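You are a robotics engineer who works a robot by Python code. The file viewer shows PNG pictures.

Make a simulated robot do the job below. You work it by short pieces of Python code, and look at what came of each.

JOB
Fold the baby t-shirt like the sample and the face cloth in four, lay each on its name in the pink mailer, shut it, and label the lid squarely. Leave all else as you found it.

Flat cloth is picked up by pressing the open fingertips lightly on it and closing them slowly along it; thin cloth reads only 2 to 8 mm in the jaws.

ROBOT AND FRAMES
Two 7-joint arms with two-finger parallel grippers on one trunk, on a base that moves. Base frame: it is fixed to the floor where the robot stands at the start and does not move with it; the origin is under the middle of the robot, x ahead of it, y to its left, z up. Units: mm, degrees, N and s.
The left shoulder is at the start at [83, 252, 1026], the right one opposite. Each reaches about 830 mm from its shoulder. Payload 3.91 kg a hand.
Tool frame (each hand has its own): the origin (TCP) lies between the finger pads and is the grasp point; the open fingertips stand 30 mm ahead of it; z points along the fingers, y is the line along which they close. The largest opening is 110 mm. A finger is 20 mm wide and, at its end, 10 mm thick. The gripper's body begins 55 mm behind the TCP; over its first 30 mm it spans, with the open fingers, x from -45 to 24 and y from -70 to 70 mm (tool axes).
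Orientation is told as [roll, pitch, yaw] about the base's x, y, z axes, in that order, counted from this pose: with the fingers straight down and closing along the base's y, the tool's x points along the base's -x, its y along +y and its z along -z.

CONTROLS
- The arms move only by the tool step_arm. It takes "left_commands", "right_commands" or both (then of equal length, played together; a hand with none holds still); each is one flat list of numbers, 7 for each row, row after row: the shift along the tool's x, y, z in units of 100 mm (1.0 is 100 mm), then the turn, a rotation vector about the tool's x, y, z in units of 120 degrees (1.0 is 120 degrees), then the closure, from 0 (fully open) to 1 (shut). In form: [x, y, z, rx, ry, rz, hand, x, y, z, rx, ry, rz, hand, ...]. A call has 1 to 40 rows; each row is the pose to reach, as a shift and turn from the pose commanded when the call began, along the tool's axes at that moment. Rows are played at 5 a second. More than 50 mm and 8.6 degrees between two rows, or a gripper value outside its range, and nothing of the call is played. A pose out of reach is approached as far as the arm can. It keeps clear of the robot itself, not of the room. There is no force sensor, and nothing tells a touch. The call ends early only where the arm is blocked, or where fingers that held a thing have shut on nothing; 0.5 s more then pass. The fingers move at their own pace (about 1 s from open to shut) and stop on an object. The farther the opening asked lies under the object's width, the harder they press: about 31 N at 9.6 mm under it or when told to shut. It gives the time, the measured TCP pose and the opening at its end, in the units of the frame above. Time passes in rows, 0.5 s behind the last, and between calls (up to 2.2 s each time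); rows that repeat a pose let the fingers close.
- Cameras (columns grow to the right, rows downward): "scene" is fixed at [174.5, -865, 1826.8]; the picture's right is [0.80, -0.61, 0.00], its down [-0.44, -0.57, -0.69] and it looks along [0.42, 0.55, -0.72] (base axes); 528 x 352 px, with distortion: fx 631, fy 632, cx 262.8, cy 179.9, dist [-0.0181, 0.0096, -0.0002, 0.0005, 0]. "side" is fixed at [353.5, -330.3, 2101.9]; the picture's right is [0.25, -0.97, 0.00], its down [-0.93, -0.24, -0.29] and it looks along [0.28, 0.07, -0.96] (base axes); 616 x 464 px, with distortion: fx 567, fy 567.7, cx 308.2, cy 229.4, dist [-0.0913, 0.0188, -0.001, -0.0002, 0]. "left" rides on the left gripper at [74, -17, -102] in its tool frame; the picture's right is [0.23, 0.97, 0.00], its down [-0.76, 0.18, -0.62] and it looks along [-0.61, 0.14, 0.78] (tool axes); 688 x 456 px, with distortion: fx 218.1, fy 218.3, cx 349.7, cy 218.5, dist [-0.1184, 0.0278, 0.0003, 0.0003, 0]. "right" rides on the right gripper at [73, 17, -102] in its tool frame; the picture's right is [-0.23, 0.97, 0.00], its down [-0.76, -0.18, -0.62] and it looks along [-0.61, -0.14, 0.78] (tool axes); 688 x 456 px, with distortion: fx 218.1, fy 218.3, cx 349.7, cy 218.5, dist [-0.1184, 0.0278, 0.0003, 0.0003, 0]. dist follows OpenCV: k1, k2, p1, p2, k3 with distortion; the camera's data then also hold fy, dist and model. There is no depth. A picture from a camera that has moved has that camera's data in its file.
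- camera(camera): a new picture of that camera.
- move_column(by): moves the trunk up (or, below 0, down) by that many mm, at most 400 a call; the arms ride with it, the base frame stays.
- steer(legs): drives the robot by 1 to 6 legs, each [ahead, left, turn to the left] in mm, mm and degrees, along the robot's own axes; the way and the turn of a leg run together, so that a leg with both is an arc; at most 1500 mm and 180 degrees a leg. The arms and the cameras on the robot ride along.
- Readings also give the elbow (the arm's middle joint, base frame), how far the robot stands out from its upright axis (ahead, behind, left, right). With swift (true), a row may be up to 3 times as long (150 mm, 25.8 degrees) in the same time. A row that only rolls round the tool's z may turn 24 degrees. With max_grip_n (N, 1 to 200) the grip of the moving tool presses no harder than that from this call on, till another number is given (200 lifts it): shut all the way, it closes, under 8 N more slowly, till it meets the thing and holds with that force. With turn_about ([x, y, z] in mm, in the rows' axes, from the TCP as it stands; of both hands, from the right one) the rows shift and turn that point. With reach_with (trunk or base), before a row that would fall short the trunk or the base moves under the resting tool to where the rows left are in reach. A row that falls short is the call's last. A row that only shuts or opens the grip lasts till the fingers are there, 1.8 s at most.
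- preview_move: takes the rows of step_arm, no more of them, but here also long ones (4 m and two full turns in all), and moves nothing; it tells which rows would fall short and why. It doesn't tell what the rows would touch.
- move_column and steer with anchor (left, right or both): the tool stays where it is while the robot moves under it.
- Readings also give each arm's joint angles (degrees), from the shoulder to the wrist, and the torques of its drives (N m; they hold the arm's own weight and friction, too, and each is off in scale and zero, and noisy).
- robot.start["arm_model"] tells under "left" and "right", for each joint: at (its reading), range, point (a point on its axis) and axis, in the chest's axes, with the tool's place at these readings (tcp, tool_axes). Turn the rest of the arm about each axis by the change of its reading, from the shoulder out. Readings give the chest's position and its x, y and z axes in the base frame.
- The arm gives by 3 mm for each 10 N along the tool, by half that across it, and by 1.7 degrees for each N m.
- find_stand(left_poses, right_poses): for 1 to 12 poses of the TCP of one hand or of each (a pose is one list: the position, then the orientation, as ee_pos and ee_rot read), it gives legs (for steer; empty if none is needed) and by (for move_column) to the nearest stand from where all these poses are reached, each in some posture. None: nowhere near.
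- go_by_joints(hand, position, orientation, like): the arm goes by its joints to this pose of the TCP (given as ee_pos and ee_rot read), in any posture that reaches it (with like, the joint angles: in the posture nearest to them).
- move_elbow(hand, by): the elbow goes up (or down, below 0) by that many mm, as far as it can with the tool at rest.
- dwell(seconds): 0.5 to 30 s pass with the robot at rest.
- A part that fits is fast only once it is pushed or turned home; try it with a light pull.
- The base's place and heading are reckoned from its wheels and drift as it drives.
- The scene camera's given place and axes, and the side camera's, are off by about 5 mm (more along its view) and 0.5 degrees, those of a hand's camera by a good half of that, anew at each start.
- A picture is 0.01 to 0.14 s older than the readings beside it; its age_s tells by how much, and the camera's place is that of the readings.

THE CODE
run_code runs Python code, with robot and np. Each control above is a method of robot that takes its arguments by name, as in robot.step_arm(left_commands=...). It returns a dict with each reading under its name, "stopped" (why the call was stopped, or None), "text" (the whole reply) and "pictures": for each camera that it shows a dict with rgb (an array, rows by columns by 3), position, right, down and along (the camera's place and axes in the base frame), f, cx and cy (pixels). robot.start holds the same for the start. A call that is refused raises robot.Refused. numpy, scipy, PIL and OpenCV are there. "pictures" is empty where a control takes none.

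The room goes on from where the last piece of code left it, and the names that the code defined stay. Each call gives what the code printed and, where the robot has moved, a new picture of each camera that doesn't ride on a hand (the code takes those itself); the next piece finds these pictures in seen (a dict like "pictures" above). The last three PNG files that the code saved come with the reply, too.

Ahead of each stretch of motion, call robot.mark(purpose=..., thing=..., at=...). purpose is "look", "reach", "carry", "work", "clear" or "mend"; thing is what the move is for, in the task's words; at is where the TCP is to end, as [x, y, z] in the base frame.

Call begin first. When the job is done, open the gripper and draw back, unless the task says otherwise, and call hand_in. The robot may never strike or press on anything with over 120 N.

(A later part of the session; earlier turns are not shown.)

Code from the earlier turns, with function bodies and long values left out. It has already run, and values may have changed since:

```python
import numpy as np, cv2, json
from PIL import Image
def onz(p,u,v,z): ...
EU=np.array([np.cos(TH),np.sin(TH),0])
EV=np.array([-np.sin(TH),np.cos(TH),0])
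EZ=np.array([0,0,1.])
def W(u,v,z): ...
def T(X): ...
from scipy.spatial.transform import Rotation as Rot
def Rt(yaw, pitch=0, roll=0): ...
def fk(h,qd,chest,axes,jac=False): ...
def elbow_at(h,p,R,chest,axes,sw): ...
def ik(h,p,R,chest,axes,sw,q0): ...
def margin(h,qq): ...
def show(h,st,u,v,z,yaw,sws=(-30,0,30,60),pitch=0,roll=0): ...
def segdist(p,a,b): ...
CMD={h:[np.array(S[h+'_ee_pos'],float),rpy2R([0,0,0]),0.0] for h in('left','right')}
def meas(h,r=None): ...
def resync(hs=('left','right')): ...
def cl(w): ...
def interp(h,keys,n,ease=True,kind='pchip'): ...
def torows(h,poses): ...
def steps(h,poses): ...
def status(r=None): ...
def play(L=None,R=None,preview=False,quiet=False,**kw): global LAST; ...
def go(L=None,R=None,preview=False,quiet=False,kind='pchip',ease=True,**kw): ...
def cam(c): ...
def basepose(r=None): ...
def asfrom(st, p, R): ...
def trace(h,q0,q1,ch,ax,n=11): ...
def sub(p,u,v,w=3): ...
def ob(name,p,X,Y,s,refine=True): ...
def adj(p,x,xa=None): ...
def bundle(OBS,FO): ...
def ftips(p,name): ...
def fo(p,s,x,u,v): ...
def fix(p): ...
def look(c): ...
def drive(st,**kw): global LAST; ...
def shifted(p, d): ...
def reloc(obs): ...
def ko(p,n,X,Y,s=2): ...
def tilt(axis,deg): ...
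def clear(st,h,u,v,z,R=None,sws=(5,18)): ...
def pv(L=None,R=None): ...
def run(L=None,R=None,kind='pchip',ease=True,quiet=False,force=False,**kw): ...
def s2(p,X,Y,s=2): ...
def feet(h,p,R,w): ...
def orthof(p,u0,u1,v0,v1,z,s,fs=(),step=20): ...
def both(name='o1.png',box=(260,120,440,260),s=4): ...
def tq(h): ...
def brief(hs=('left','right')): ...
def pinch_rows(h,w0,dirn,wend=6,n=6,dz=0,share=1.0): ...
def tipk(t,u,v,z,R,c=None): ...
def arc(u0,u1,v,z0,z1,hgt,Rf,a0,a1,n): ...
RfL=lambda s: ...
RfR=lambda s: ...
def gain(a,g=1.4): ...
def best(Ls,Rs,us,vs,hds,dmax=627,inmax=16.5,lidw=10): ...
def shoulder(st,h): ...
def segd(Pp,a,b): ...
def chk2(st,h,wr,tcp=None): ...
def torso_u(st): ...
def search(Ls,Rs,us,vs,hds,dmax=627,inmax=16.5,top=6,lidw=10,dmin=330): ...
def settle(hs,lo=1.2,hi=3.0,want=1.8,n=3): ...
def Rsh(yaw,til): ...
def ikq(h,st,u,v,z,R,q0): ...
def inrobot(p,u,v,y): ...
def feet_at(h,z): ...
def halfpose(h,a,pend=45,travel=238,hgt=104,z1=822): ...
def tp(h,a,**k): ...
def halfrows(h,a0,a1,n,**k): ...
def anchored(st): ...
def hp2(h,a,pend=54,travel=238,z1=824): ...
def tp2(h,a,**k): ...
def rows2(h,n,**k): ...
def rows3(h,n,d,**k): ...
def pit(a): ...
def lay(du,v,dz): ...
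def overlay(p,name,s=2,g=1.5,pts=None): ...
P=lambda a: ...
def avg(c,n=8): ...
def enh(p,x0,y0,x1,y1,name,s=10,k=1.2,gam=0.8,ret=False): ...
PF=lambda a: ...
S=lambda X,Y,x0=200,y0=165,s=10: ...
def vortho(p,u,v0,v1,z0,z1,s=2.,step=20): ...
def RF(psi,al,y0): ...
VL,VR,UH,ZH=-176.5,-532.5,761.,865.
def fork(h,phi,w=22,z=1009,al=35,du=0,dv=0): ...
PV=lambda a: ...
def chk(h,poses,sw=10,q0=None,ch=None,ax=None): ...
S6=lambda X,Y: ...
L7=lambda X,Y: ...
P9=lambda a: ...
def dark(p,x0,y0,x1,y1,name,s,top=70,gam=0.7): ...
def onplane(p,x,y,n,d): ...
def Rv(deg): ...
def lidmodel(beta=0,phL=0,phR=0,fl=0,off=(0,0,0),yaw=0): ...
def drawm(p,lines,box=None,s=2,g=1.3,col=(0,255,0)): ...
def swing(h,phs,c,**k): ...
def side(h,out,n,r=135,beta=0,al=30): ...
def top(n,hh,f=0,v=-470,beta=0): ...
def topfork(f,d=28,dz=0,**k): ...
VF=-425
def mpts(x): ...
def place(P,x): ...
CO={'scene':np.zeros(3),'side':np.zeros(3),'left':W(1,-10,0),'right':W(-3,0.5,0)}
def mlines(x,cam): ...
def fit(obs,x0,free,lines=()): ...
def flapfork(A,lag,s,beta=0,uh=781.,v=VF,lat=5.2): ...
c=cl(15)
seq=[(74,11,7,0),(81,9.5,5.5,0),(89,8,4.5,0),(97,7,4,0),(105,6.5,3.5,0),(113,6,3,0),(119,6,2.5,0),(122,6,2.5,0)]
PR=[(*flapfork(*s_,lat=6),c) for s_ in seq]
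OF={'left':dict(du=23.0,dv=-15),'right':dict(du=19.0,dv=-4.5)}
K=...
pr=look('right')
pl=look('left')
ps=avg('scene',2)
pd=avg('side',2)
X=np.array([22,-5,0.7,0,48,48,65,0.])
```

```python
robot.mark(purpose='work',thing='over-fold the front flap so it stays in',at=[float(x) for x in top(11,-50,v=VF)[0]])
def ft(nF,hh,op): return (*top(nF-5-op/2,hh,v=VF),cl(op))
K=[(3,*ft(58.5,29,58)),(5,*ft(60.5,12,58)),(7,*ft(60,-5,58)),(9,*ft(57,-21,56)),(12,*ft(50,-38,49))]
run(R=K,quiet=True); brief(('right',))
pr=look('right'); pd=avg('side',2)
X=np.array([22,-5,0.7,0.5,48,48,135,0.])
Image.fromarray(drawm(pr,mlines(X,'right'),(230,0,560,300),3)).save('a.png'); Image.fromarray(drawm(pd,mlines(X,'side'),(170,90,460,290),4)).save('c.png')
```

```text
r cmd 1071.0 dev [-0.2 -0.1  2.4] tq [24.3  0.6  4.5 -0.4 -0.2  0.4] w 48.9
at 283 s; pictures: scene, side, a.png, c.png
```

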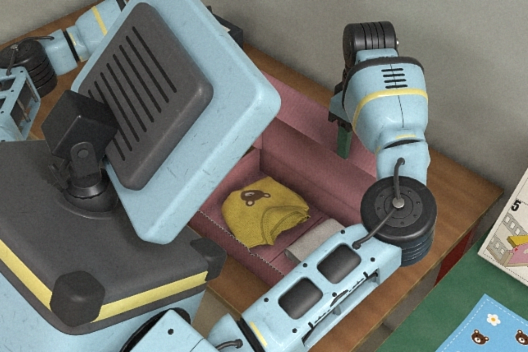

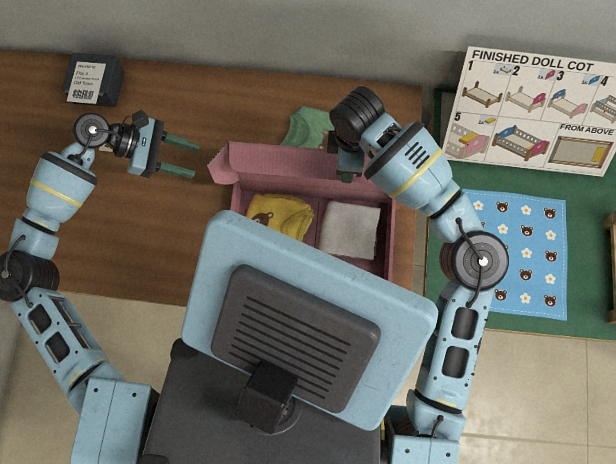

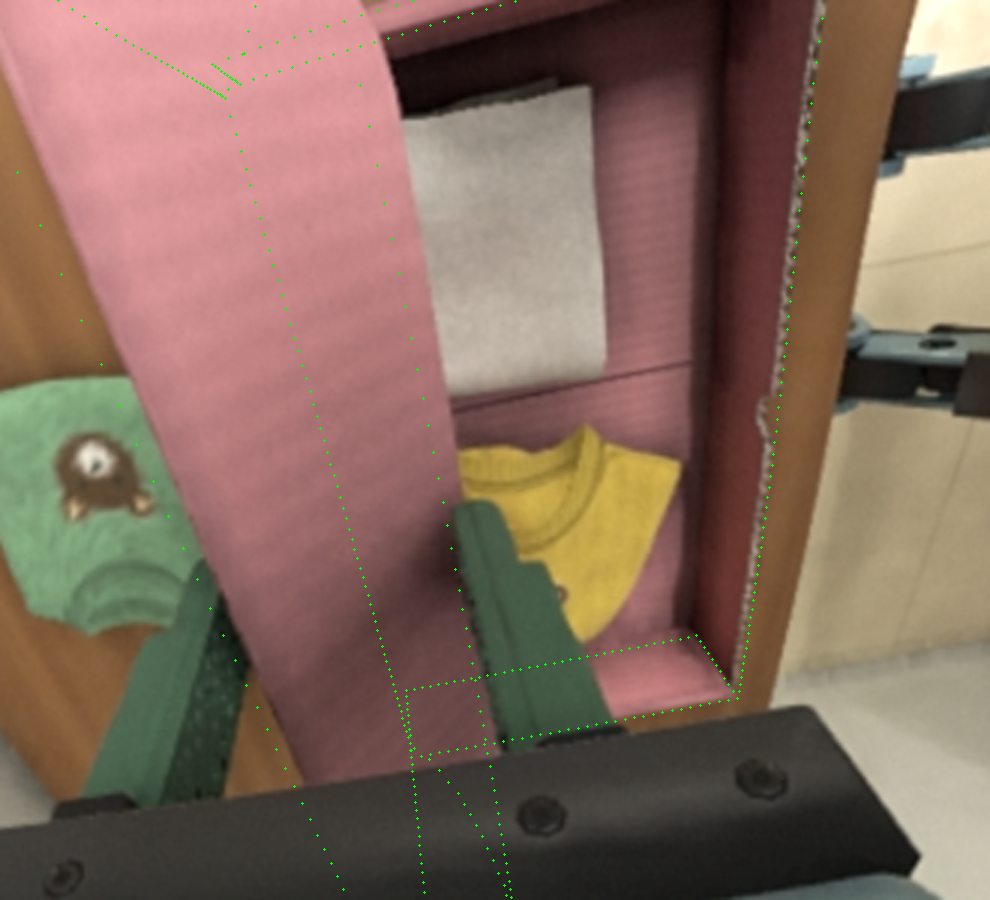

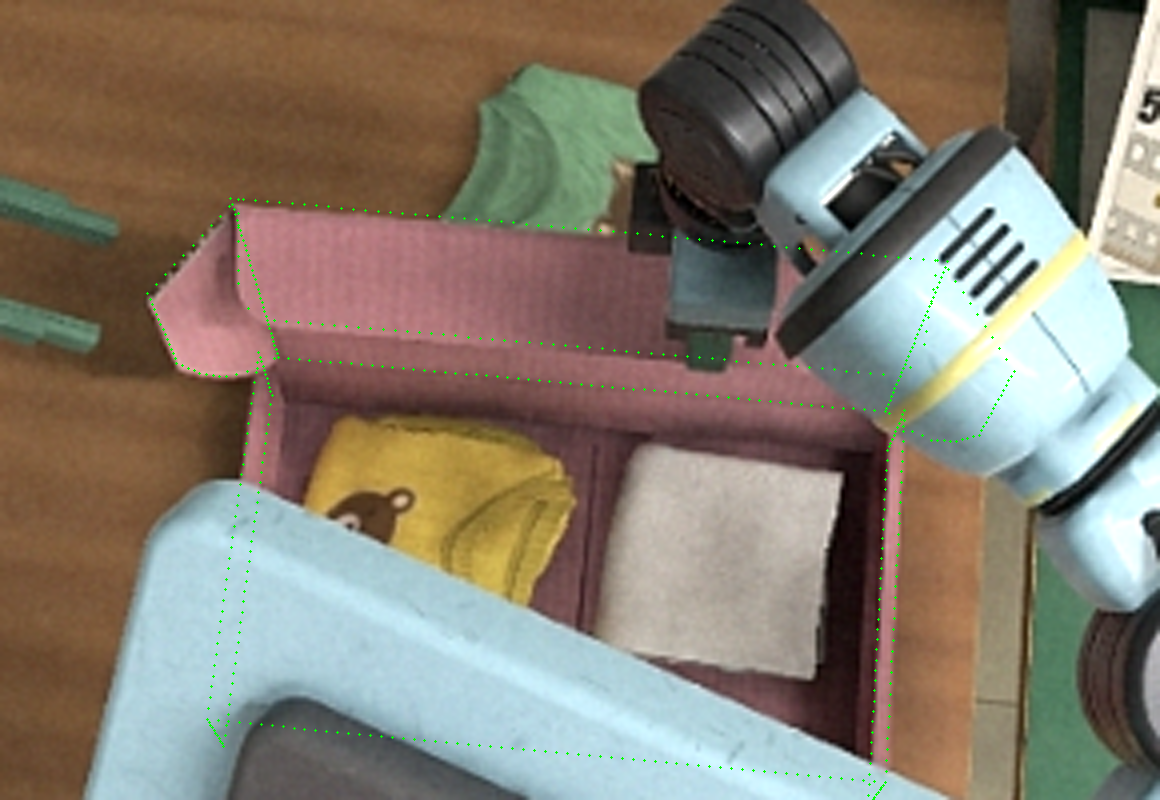

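```python
K=[(2,*top(19,-45,v=VF),cl(38)),(4,*top(15.5,-50,v=VF),cl(27)),(6,*top(13,-53,v=VF),cl(19)),(8,*top(13,-53,v=VF),cl(19))]
run(R=K,quiet=True); brief(('right',))
pr=look('right'); pd=avg('side',2); ps=avg('scene',2)
X=np.array([22,-5,0.7,1,48,48,162,0.])
Image.fromarray(drawm(pr,mlines(X,'right'),(230,0,560,300),3)).save('a.png'); Image.fromarray(drawm(pd,mlines(X,'side'),(170,90,460,290),4)).save('c.png'); Image.fromarray(drawm(ps,mlines(X,'scene'),(230,50,430,250),4)).save('b.png')
```

```text
r cmd 1056.0 dev [0.4 0.2 2.5] tq [24.5  0.8  4.2 -0.5 -0.1  0.2] w 20.2
at 285 s; pictures: scene, side, a.png, c.png, b.png
```

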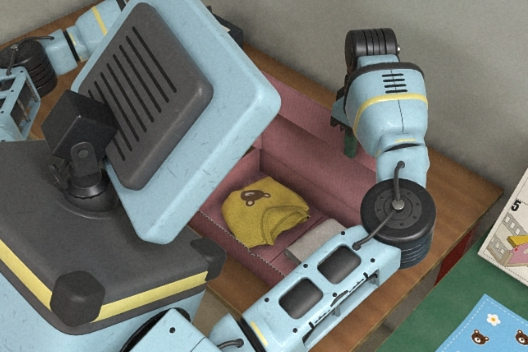

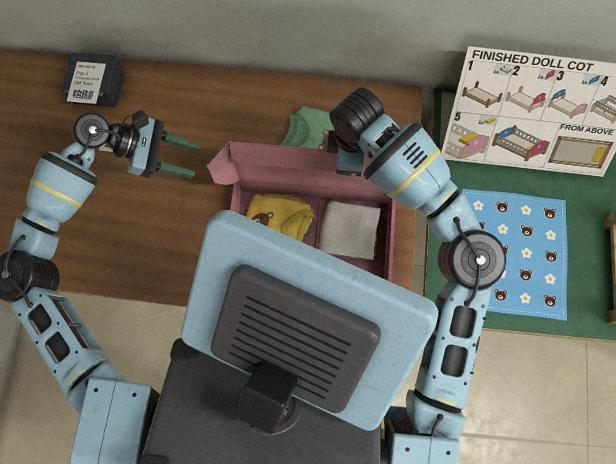

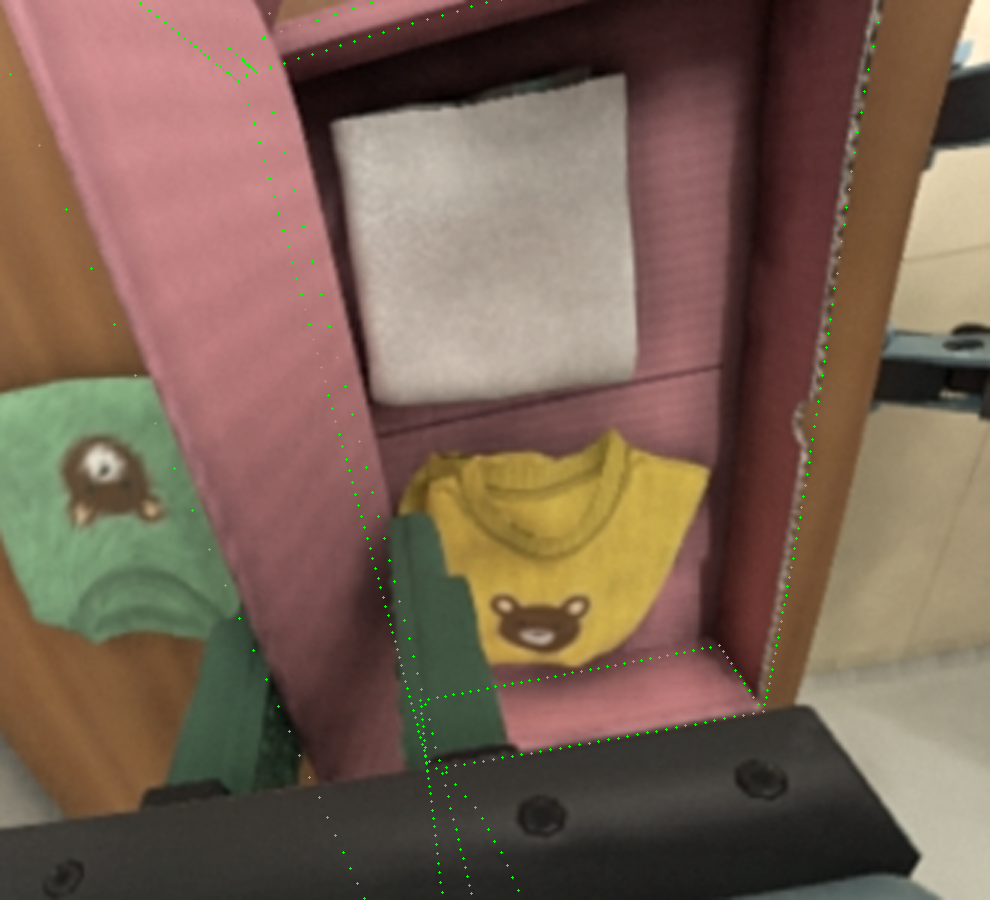

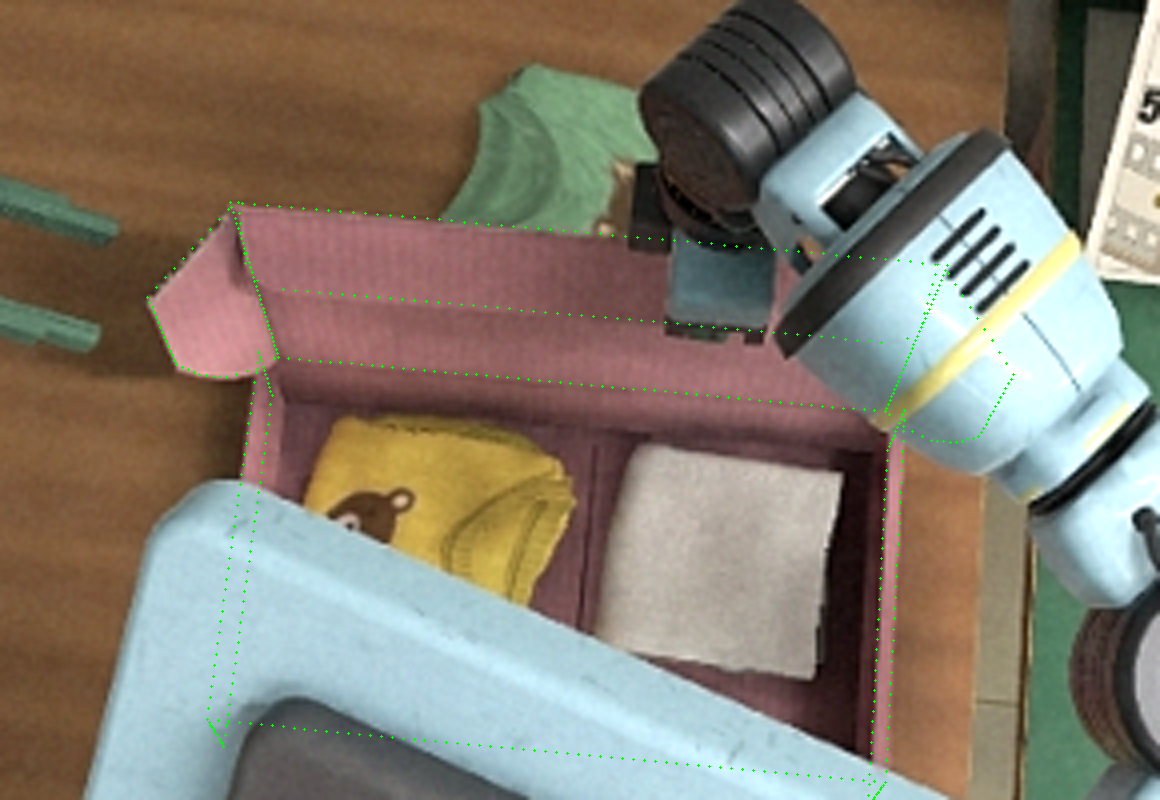

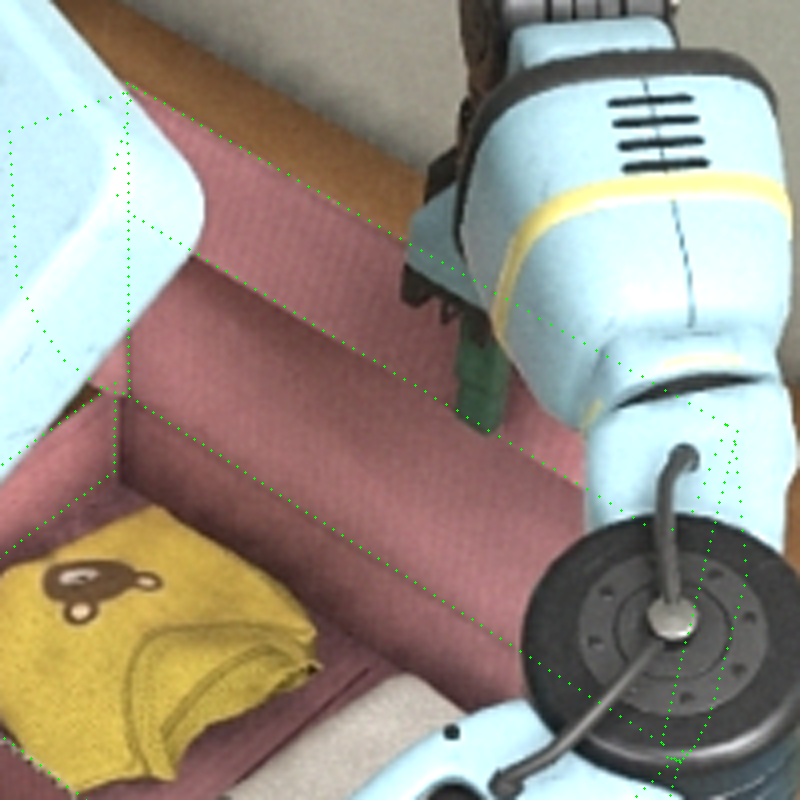

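```python
status()
import inspect
print(OF, CO)
sc_=look('scene'); sd_=look('side'); pl=look('left'); pr=look('right')
from PIL import Image
def sv(p,name,s=2):
    im=Image.fromarray(p['rgb']); im=im.resize((im.width*s,im.height*s),Image.BICUBIC); im.save(name)
sv(sc_,'a.png',2); sv(pl,'b.png',2); sv(pr,'c.png',2)
```

```text
left T [ 761.8  -85.8 1015.4] dev [-0.2 -0.8  0.4] rotdev [-0.1 -0.  -0. ] w 49.7 elb [ 468.  160. 1071.] q [110.9, 51.0, -72.9, 73.5, -41.9, 76.3, -72.1] tq [15.54, 1.82, 7.47, 1.26, 0.87, -0.1, 0.01]
right T [ 768.4 -424.8 1058.5] dev [0.4 0.2 2.5] rotdev [ 0.  -0.2 -0.1] w 20.2 elb [ 556. -639. 1184.] q [134.7, 14.6, -88.5, 64.1, 100.6, -100.8, -39.3] tq [24.48, 0.76, 4.2, -0.48, -0.12, 0.15, 0.12]
t 285.0 base [214.6, -303.1, 8.6] out [660.0, 300.0, 570.0, 380.0] chest [266.8, -295.2, 1108.8] stopped None
{'left': {'du': 23.0, 'dv': -15}, 'right': {'du': 19.0, 'dv': -4.5}} {'scene': array([0., 0., 0.]), 'side': array([0., 0., 0.]), 'left': array([ 2.50110209, -9.73367805,  0.        ]), 'right': array([-3.04111207,  0.04046448,  0.        ])}
at 285 s; pictures: a.png, b.png, c.png
```

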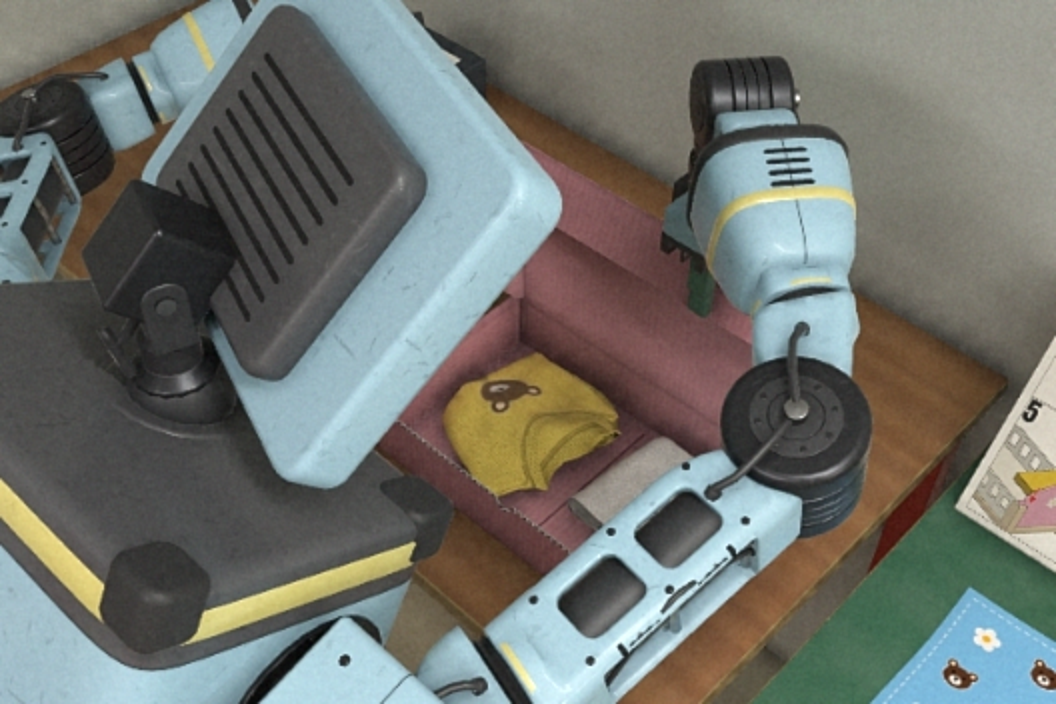

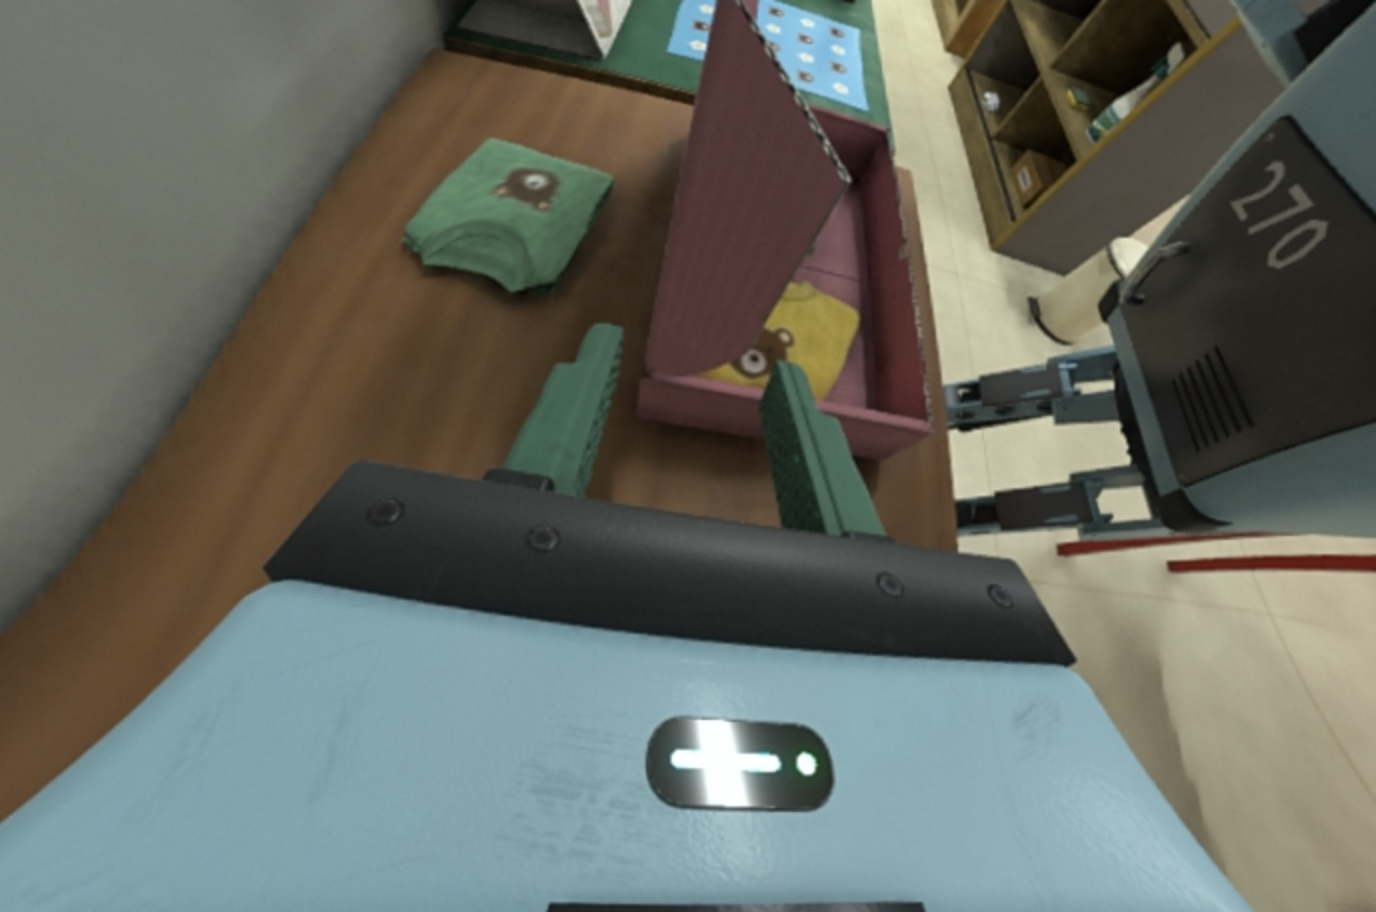

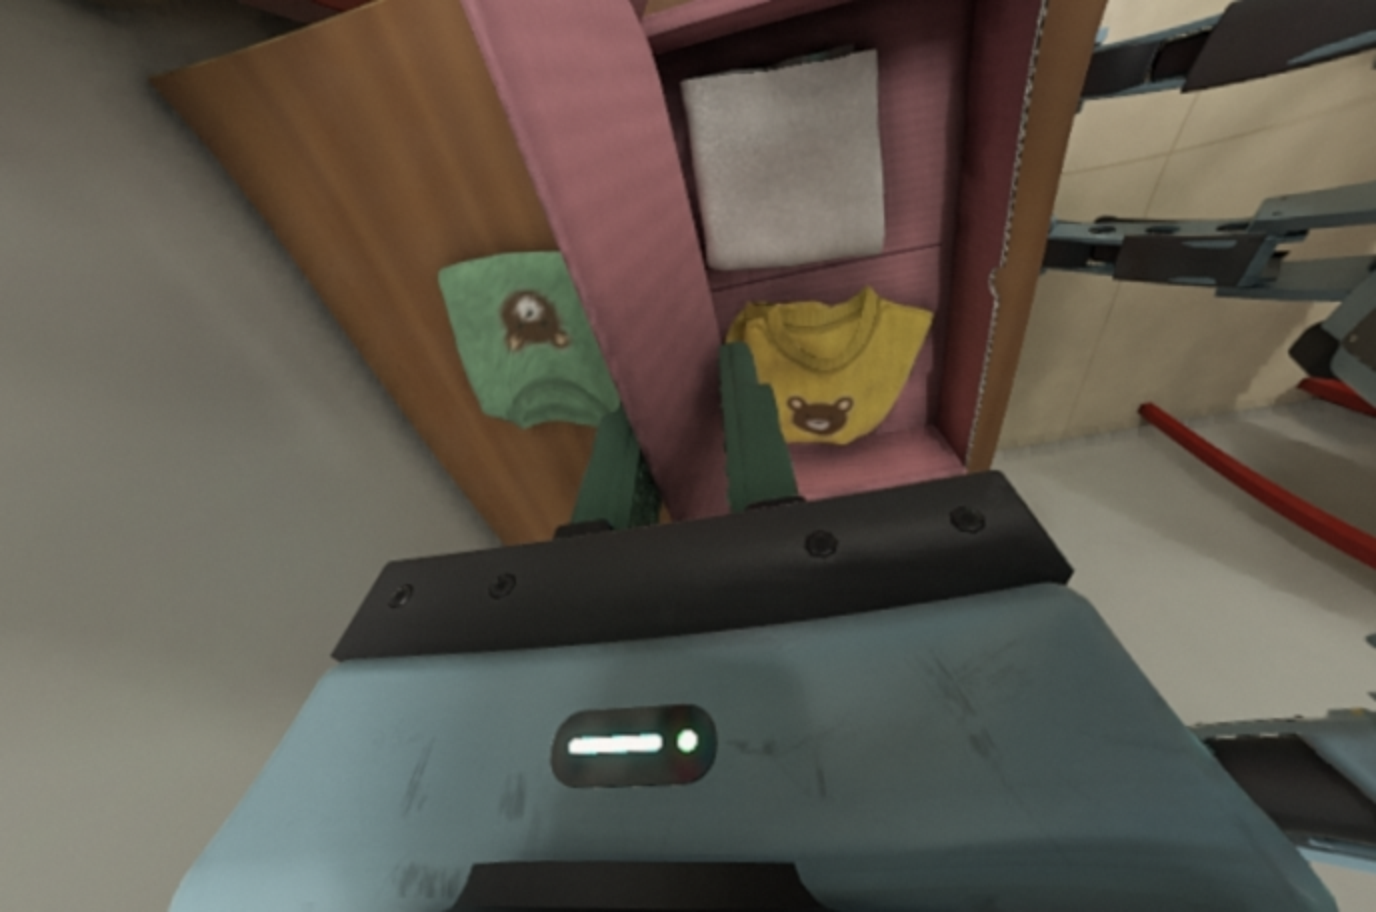

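```python
print(VF, CMD['right'][2])
K=[(5,)+top(34,-53,v=VF)+(cl(74),),(6,)+top(34,-50,v=VF)+(cl(74),),(10,)+top(30,18,v=VF-25)+(cl(74),)]
robot.mark(purpose='clear',thing='mailer lid front flap',at=list(map(float,K[-1][1])))
r=run(R=K)
pl=look('left'); pr=look('right'); sc_=look('scene'); sd_=look('side')
X=[22,-5,0.7,1,48,48,108,0]
Image.fromarray(drawm(pl,mlines(X,'left'),None,2)).save('a.png')
Image.fromarray(drawm(pr,mlines(X,'right'),None,2)).save('b.png')
Image.fromarray(drawm(sd_,mlines(X,'side'),(200,60,500,300),4)).save('c.png')
```

```text
-425 0.8272727272727273
left T [ 762.1  -85.9 1015. ] dev [ 0.1 -0.9  0. ] rotdev [-0.1  0.   0. ] w 49.7 elb [ 468.  160. 1071.] q [110.8, 51.0, -72.9, 73.5, -41.9, 76.2, -72.2] tq [16.04, 1.67, 7.33, 1.38, 0.85, -0.08, 0.03]
right T [ 751.5 -450.  1125.7] dev [ 0.5  0.  -1.3] rotdev [-0.1 -0.1  0. ] w 74.0 elb [ 539. -654. 1222.] q [141.8, 17.2, -88.2, 64.3, 105.7, -106.3, -40.4] tq [28.89, 0.34, 6.0, -0.87, 0.02, 0.01, 0.12]
t 287.5 base [214.6, -303.1, 8.6] out [650.0, 300.0, 570.0, 390.0] chest [267.1, -295.1, 1108.7] stopped None
at 287 s; pictures: scene, side, a.png, b.png, c.png
```

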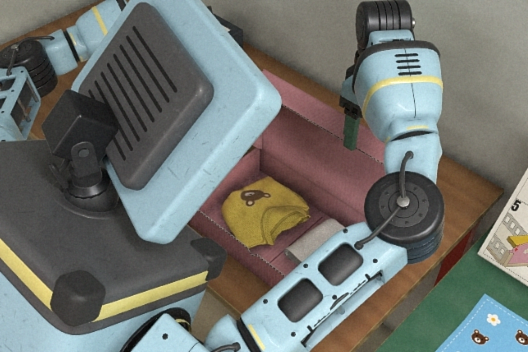

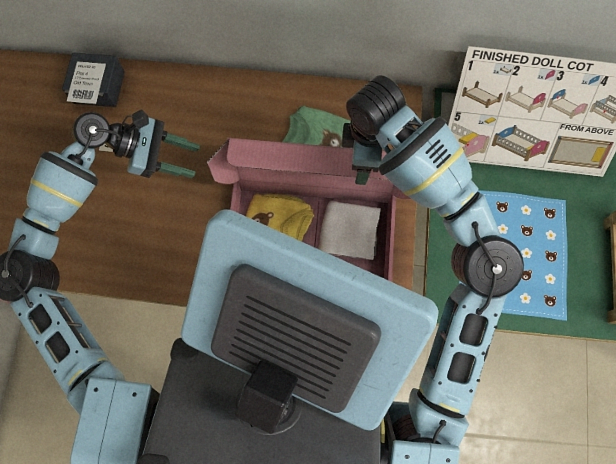

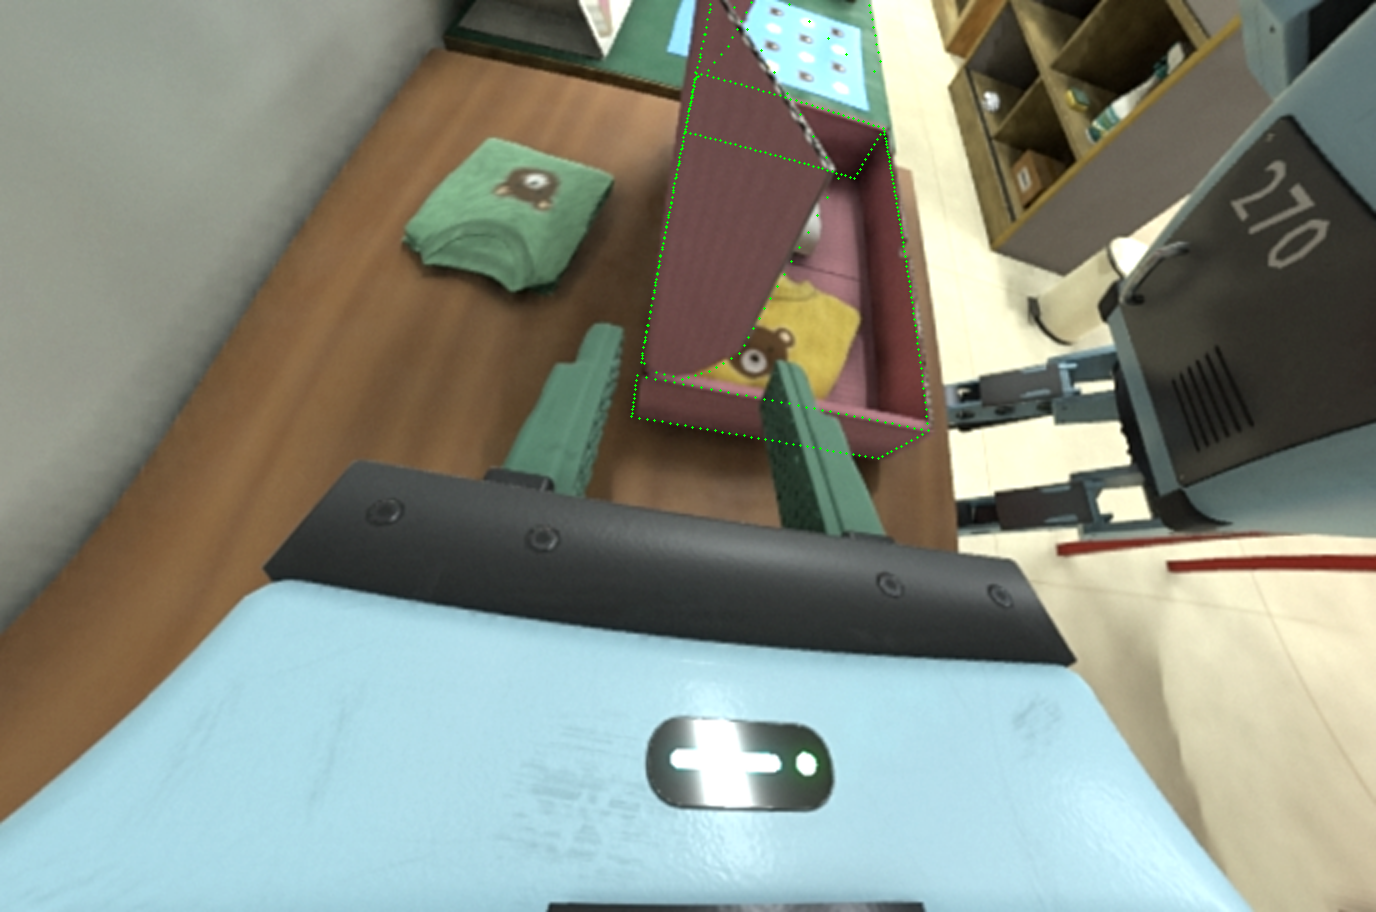

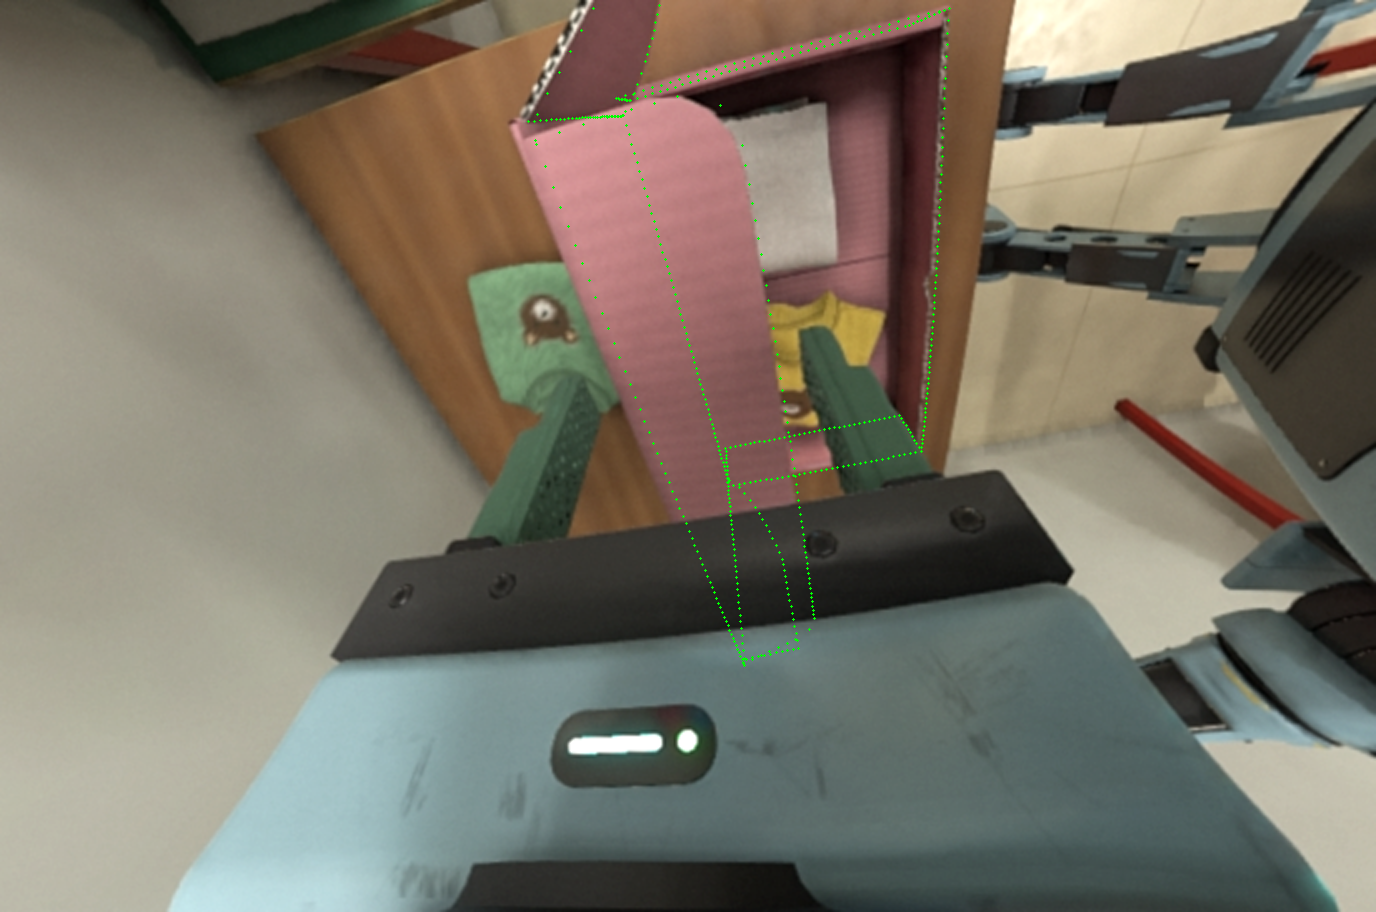

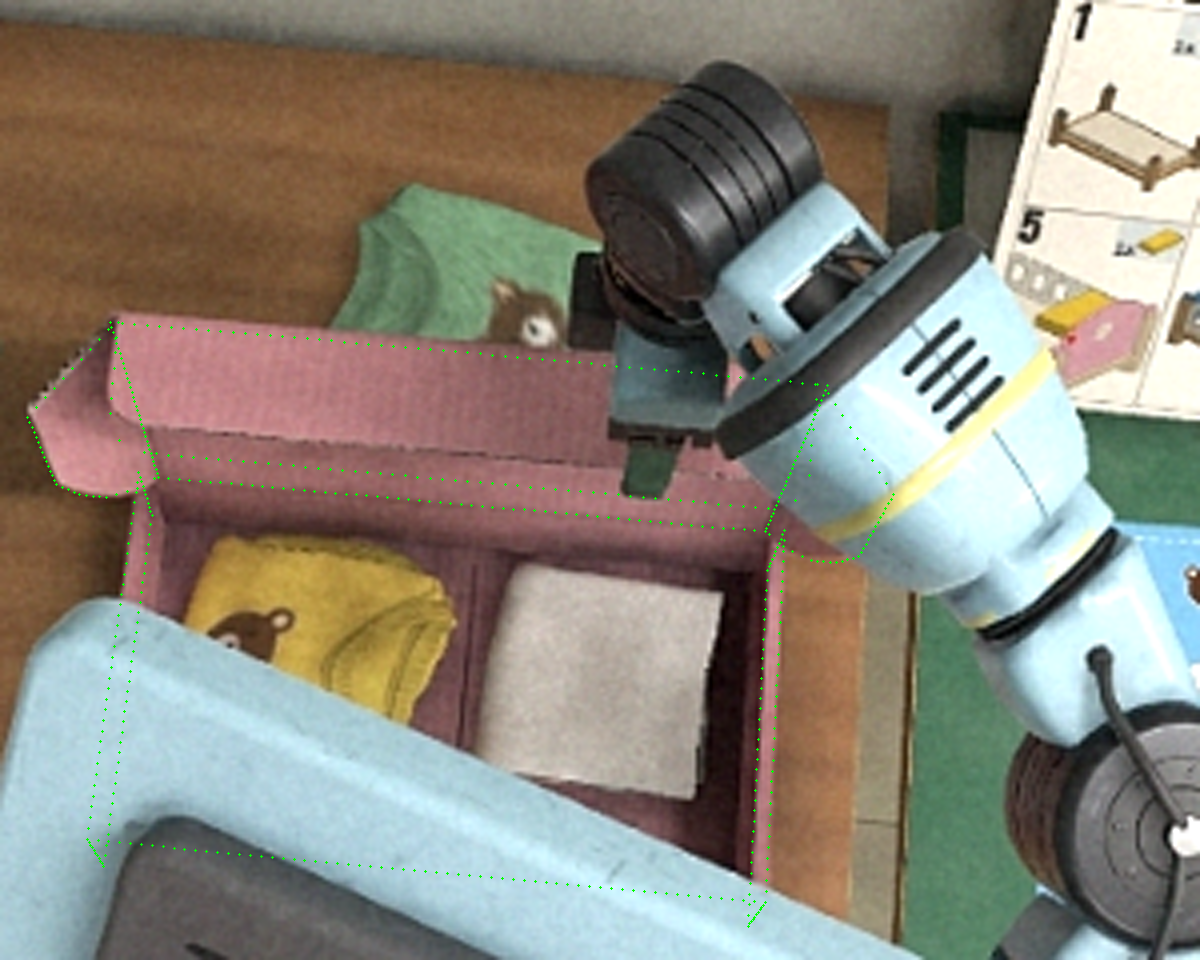

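```python
sd_=avg('side',6); sc_=avg('scene',6); pr=avg('right',4)
ims=[]
for fl in (80,90,100):
    X=[22,-5,0.7,0,48,48,fl,0]
    a=drawm(sd_,mlines(X,'side'),(200,125,350,200),4); b=drawm(sc_,mlines(X,'scene'),(250,60,400,180),4); c=drawm(pr,mlines(X,'right'),(240,20,440,260),2)
    a=np.pad(a,((0,180),(0,0),(0,0)))
    ims.append(np.hstack([a,b,c]))
Image.fromarray(np.vstack(ims)).save('a.png')
```

```text
at 287 s; pictures: a.png
```

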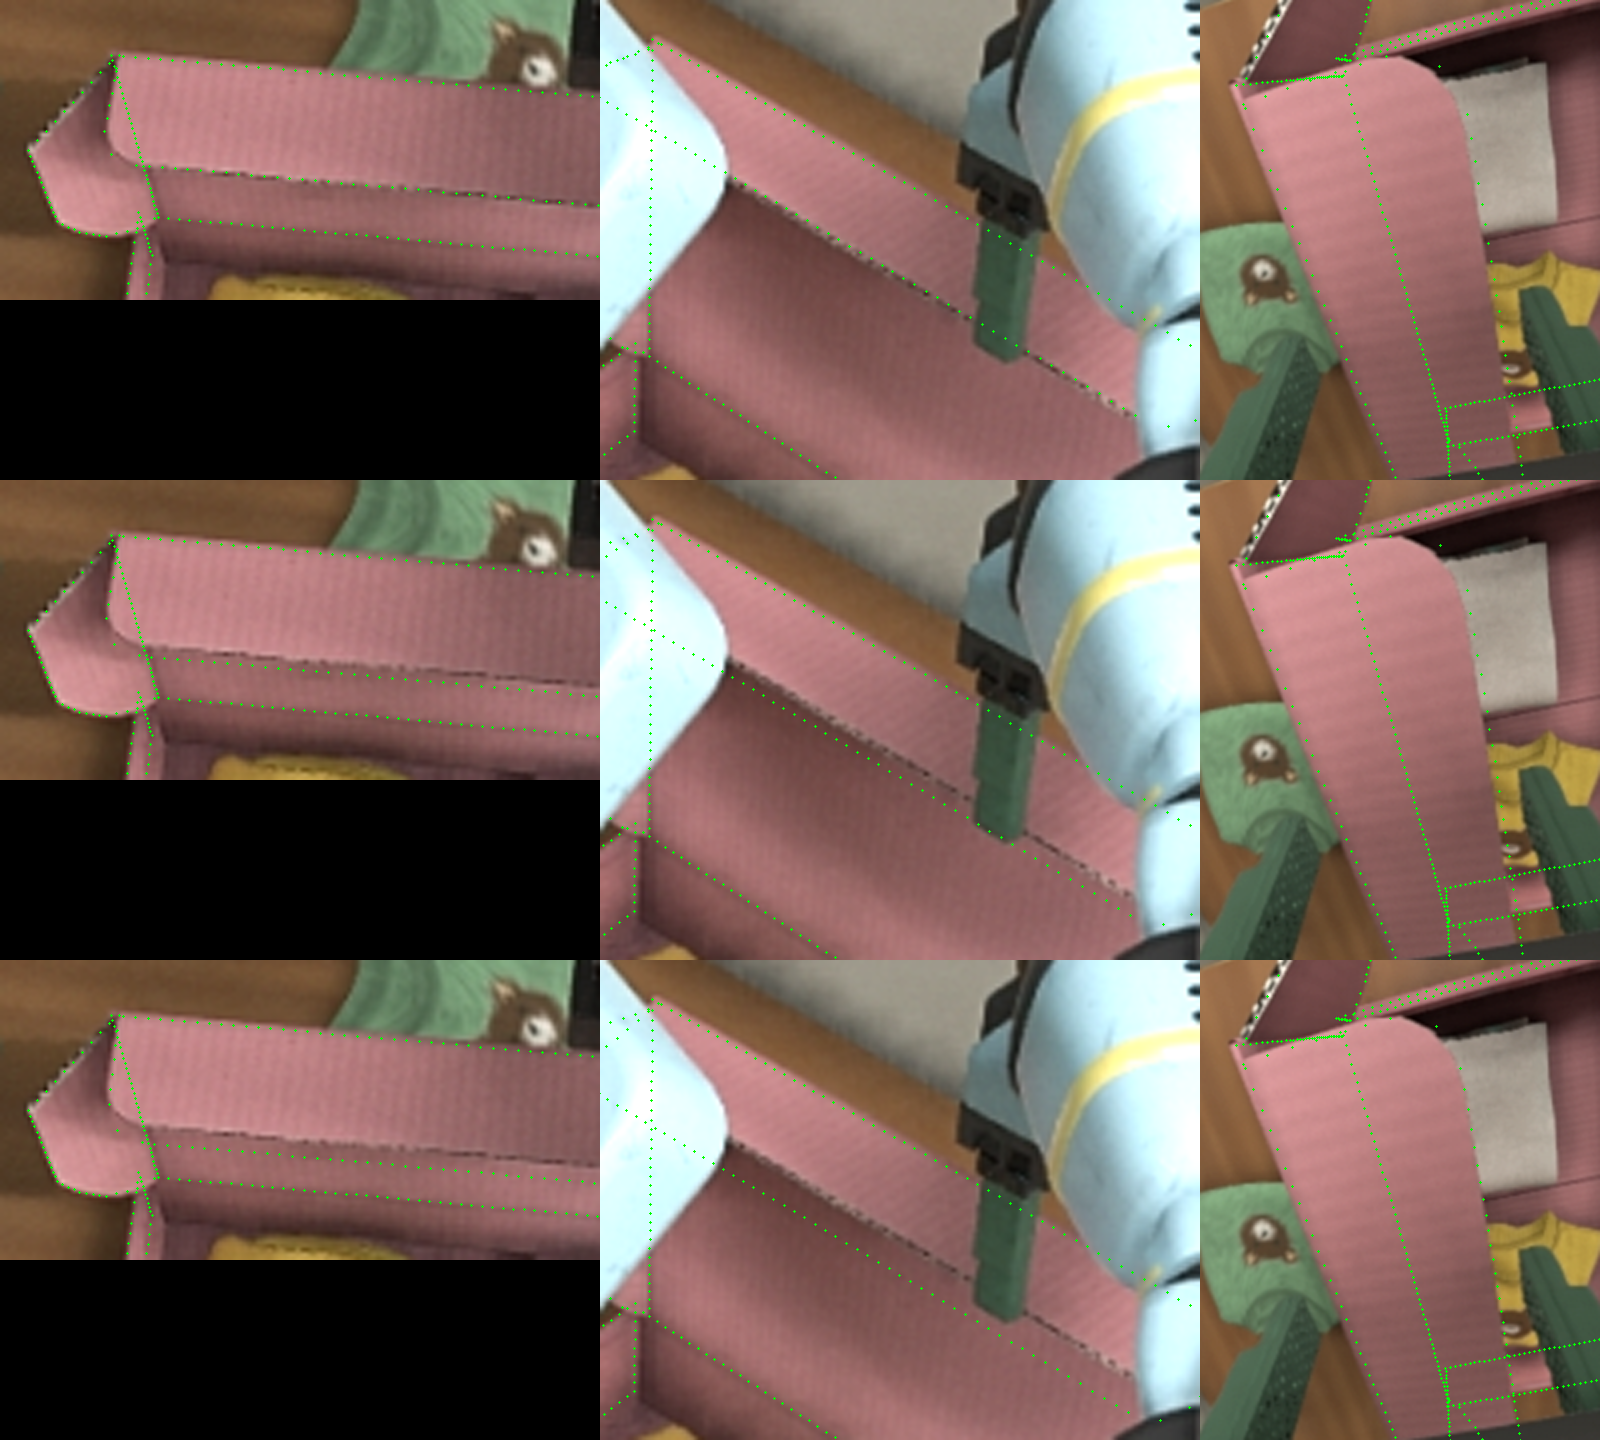

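```python
X=[22,-5,0.7,0,48,48,80,0]
def vee(h,phi,beta=0,psi=10,w=39,r=135,op=47,al=30,back=0):
    """front fingertip on the wing's outer face (wing angle phi), rear finger behind the lid"""
    s=1 if h=='left' else -1; f_,p_=np.radians(phi),np.radians(psi)
    f=np.array([np.sin(p_),np.cos(p_)]); d=np.array([-np.cos(p_),np.sin(p_)])
    K=w*np.array([np.cos(f_),np.sin(f_)])+(1.5+max(0,10*np.cos(f_+p_)))*np.array([np.sin(f_),-np.cos(f_)])
    c=K-10*np.sin(np.radians(al))*d-op/2*f-back*d
    Rb=tilt(EV,-beta); H=W(762,VL if s>0 else VR,865)
    R=tilt(EZ,X[2])@Rb@RF(-(90+psi)*s,al,180 if s>0 else 0)
    tip=place(H+Rb@(EZ*r-EU*c[1])+EV*s*c[0],X)+CO[h]
    return tip-30*R[:,2],R
for h in('left','right'):
    P=[vee(h,48,0,5,back=25),vee(h,48,0,5),vee(h,75,2,8),vee(h,100,6,12),vee(h,100,20,20),vee(h,100,40,25),vee(h,100,58,25),vee(h,100,58,25,back=50)]
    chk(h,P)
    print(pv(**{h[0].upper():P[:7]}))
print(T(onz(sd_,452,165,780)),T(onz(sd_,468,47,960)))
```

```text
l [ 786.1 -104.7 1015. ] (array([ 128.,   43., -104.,   62.,  -21.,   76.,  -87.]), np.float64(0.1), array([ 498.,  127., 1129.]), 579)
l [ 784.2 -129.6 1015. ] (array([ 128.,   42., -104.,   65.,  -21.,   72.,  -85.]), np.float64(0.1), array([ 501.,  122., 1130.]), 571)
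l [ 767.7 -150.2 1014.6] (array([ 129.,   43., -104.,   71.,  -22.,   70.,  -86.]), np.float64(0.1), array([ 498.,  125., 1133.]), 556)
l [ 757.7 -170.4 1013.2] (array([ 129.,   42., -104.,   74.,  -23.,   68.,  -89.]), np.float64(0.1), array([ 501.,  122., 1135.]), 548)
l [ 725.7 -175.1 1003.9] (array([ 131.,   47., -105.,   85.,  -28.,   62., -100.]), np.float64(0.1), array([ 483.,  142., 1140.]), 511)
l [ 683.  -178.5  977.2] (array([ 133.,   55., -107.,  105.,  -42.,   46., -107.]), np.float64(0.1), array([ 447.,  177., 1137.]), 440)
l [ 653.2 -178.9  940.9] (array([ 129.,   62., -110.,  119.,  -61.,   28., -108.]), np.float64(0.1), array([ 415.,  202., 1116.]), 377)
l [ 663.8 -133.5  958.8] (array([ 134.,   67., -113.,  115.,  -49.,   34., -121.]), np.float64(0.1), array([ 390.,  216., 1126.]), 394)
every row is in reach
r [ 788.6 -621.  1015. ] (array([ 127.,   44., -104.,   51.,  160.,  -87.,  -92.]), np.float64(0.1), array([ 496., -793., 1124.]), 603)
r [ 786.1 -596.1 1015. ] (array([ 127.,   44., -104.,   56.,  159.,  -83.,  -90.]), np.float64(0.1), array([ 496., -793., 1126.]), 593)
r [ 769.1 -575.9 1014.6] (array([ 128.,   45., -104.,   64.,  159.,  -79.,  -91.]), np.float64(0.1), array([ 489., -801., 1130.]), 575)
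r [ 758.6 -556.1 1013.2] (array([ 129.,   46., -104.,   68.,  158.,  -77.,  -95.]), np.float64(0.1), array([ 488., -802., 1132.]), 564)
r [ 726.4 -552.1 1003.9] (array([ 132.,   51., -106.,   81.,  153.,  -70., -106.]), np.float64(0.1), array([ 465., -825., 1138.]), 527)
r [ 683.6 -549.7  977.2] (array([ 135.,   61., -110.,  101.,  144.,  -54., -117.]), np.float64(0.1), array([ 418., -862., 1136.]), 456)
r [ 653.9 -550.1  940.9] (array([ 131.,   70., -112.,  115.,  134.,  -36., -127.]), np.float64(0.1), array([ 376., -888., 1116.]), 396)
r [ 665.6 -595.3  958.8] (array([ 138.,   73., -117.,  109.,  141.,  -43., -135.]), np.float64(0.1), array([ 359., -894., 1124.]), 420)
every row is in reach
[ 911.  -697.5  780. ] [1137.8 -686.6  960. ]
at 287 s; pictures: scene, side
```

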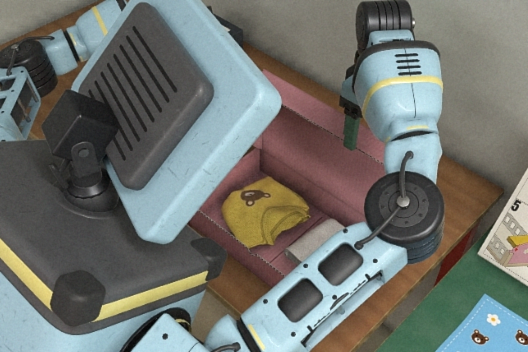

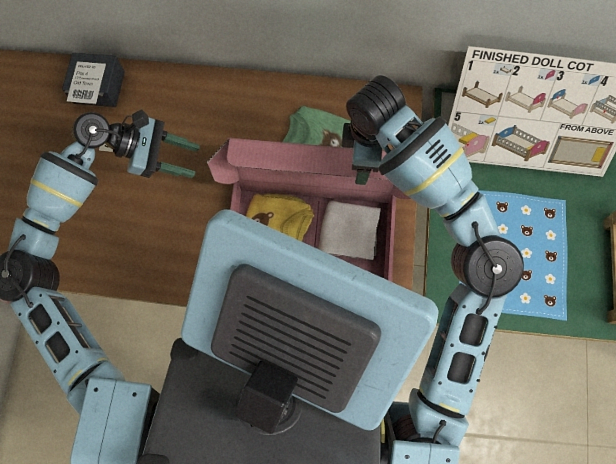

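```python
pR,RR_=vee('right',48,0,5,back=22); pL,RL_=vee('left',48,0,5,back=22)
R0=CMD['right'][1]; rv=Rot.from_matrix(R0.T@RR_).as_rotvec(); mid=lambda f:R0@Rot.from_rotvec(rv*f).as_matrix()
KR=[tipk(5,765,-560,1108,mid(.4),cl(55)),tipk(9,781,-606,1060,mid(.8),cl(47)),(12,pR,RR_,cl(47))]
KL=[(6,None,None,None),(12,pL,RL_,cl(47))]
robot.mark(purpose='reach',thing='mailer lid side wings',at=list(map(float,pR)))
r=run(L=KL,R=KR)
def show(X,name='a.png',s=1.4):
    global pl,pr
    pl=look('left'); pr=look('right')
    a=drawm(pl,mlines(X,'left'),(100,0,600,330),2); b=drawm(pr,mlines(X,'right'),(100,0,600,330),2)
    Image.fromarray(np.hstack([a,b])).save(name)
show(X)
```

```text
left T [ 785.8 -108.5 1015.7] dev [-0.1 -0.8  0.7] rotdev [-6.6 85.3 49.3] w 46.7 elb [ 500.  125. 1073.] q [112.4, 42.8, -73.1, 62.8, -42.3, 81.8, -75.9] tq [17.06, 1.91, 6.74, 1.76, 0.85, -0.14, 0.05]
right T [ 789.3 -618.3 1014.4] dev [ 1.  -0.3 -0.6] rotdev [ 20.8 -83.1  49.3] w 46.7 elb [ 498. -791. 1071.] q [111.3, 43.1, -68.2, 52.6, 135.0, -92.7, -81.9] tq [28.96, 2.16, 5.53, 1.85, 0.56, 0.18, 0.16]
t 290.3 base [214.6, -303.1, 8.6] out [690.0, 300.0, 530.0, 540.0] chest [267.1, -295.1, 1108.5] stopped None
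at 290 s; pictures: scene, side, a.png
```

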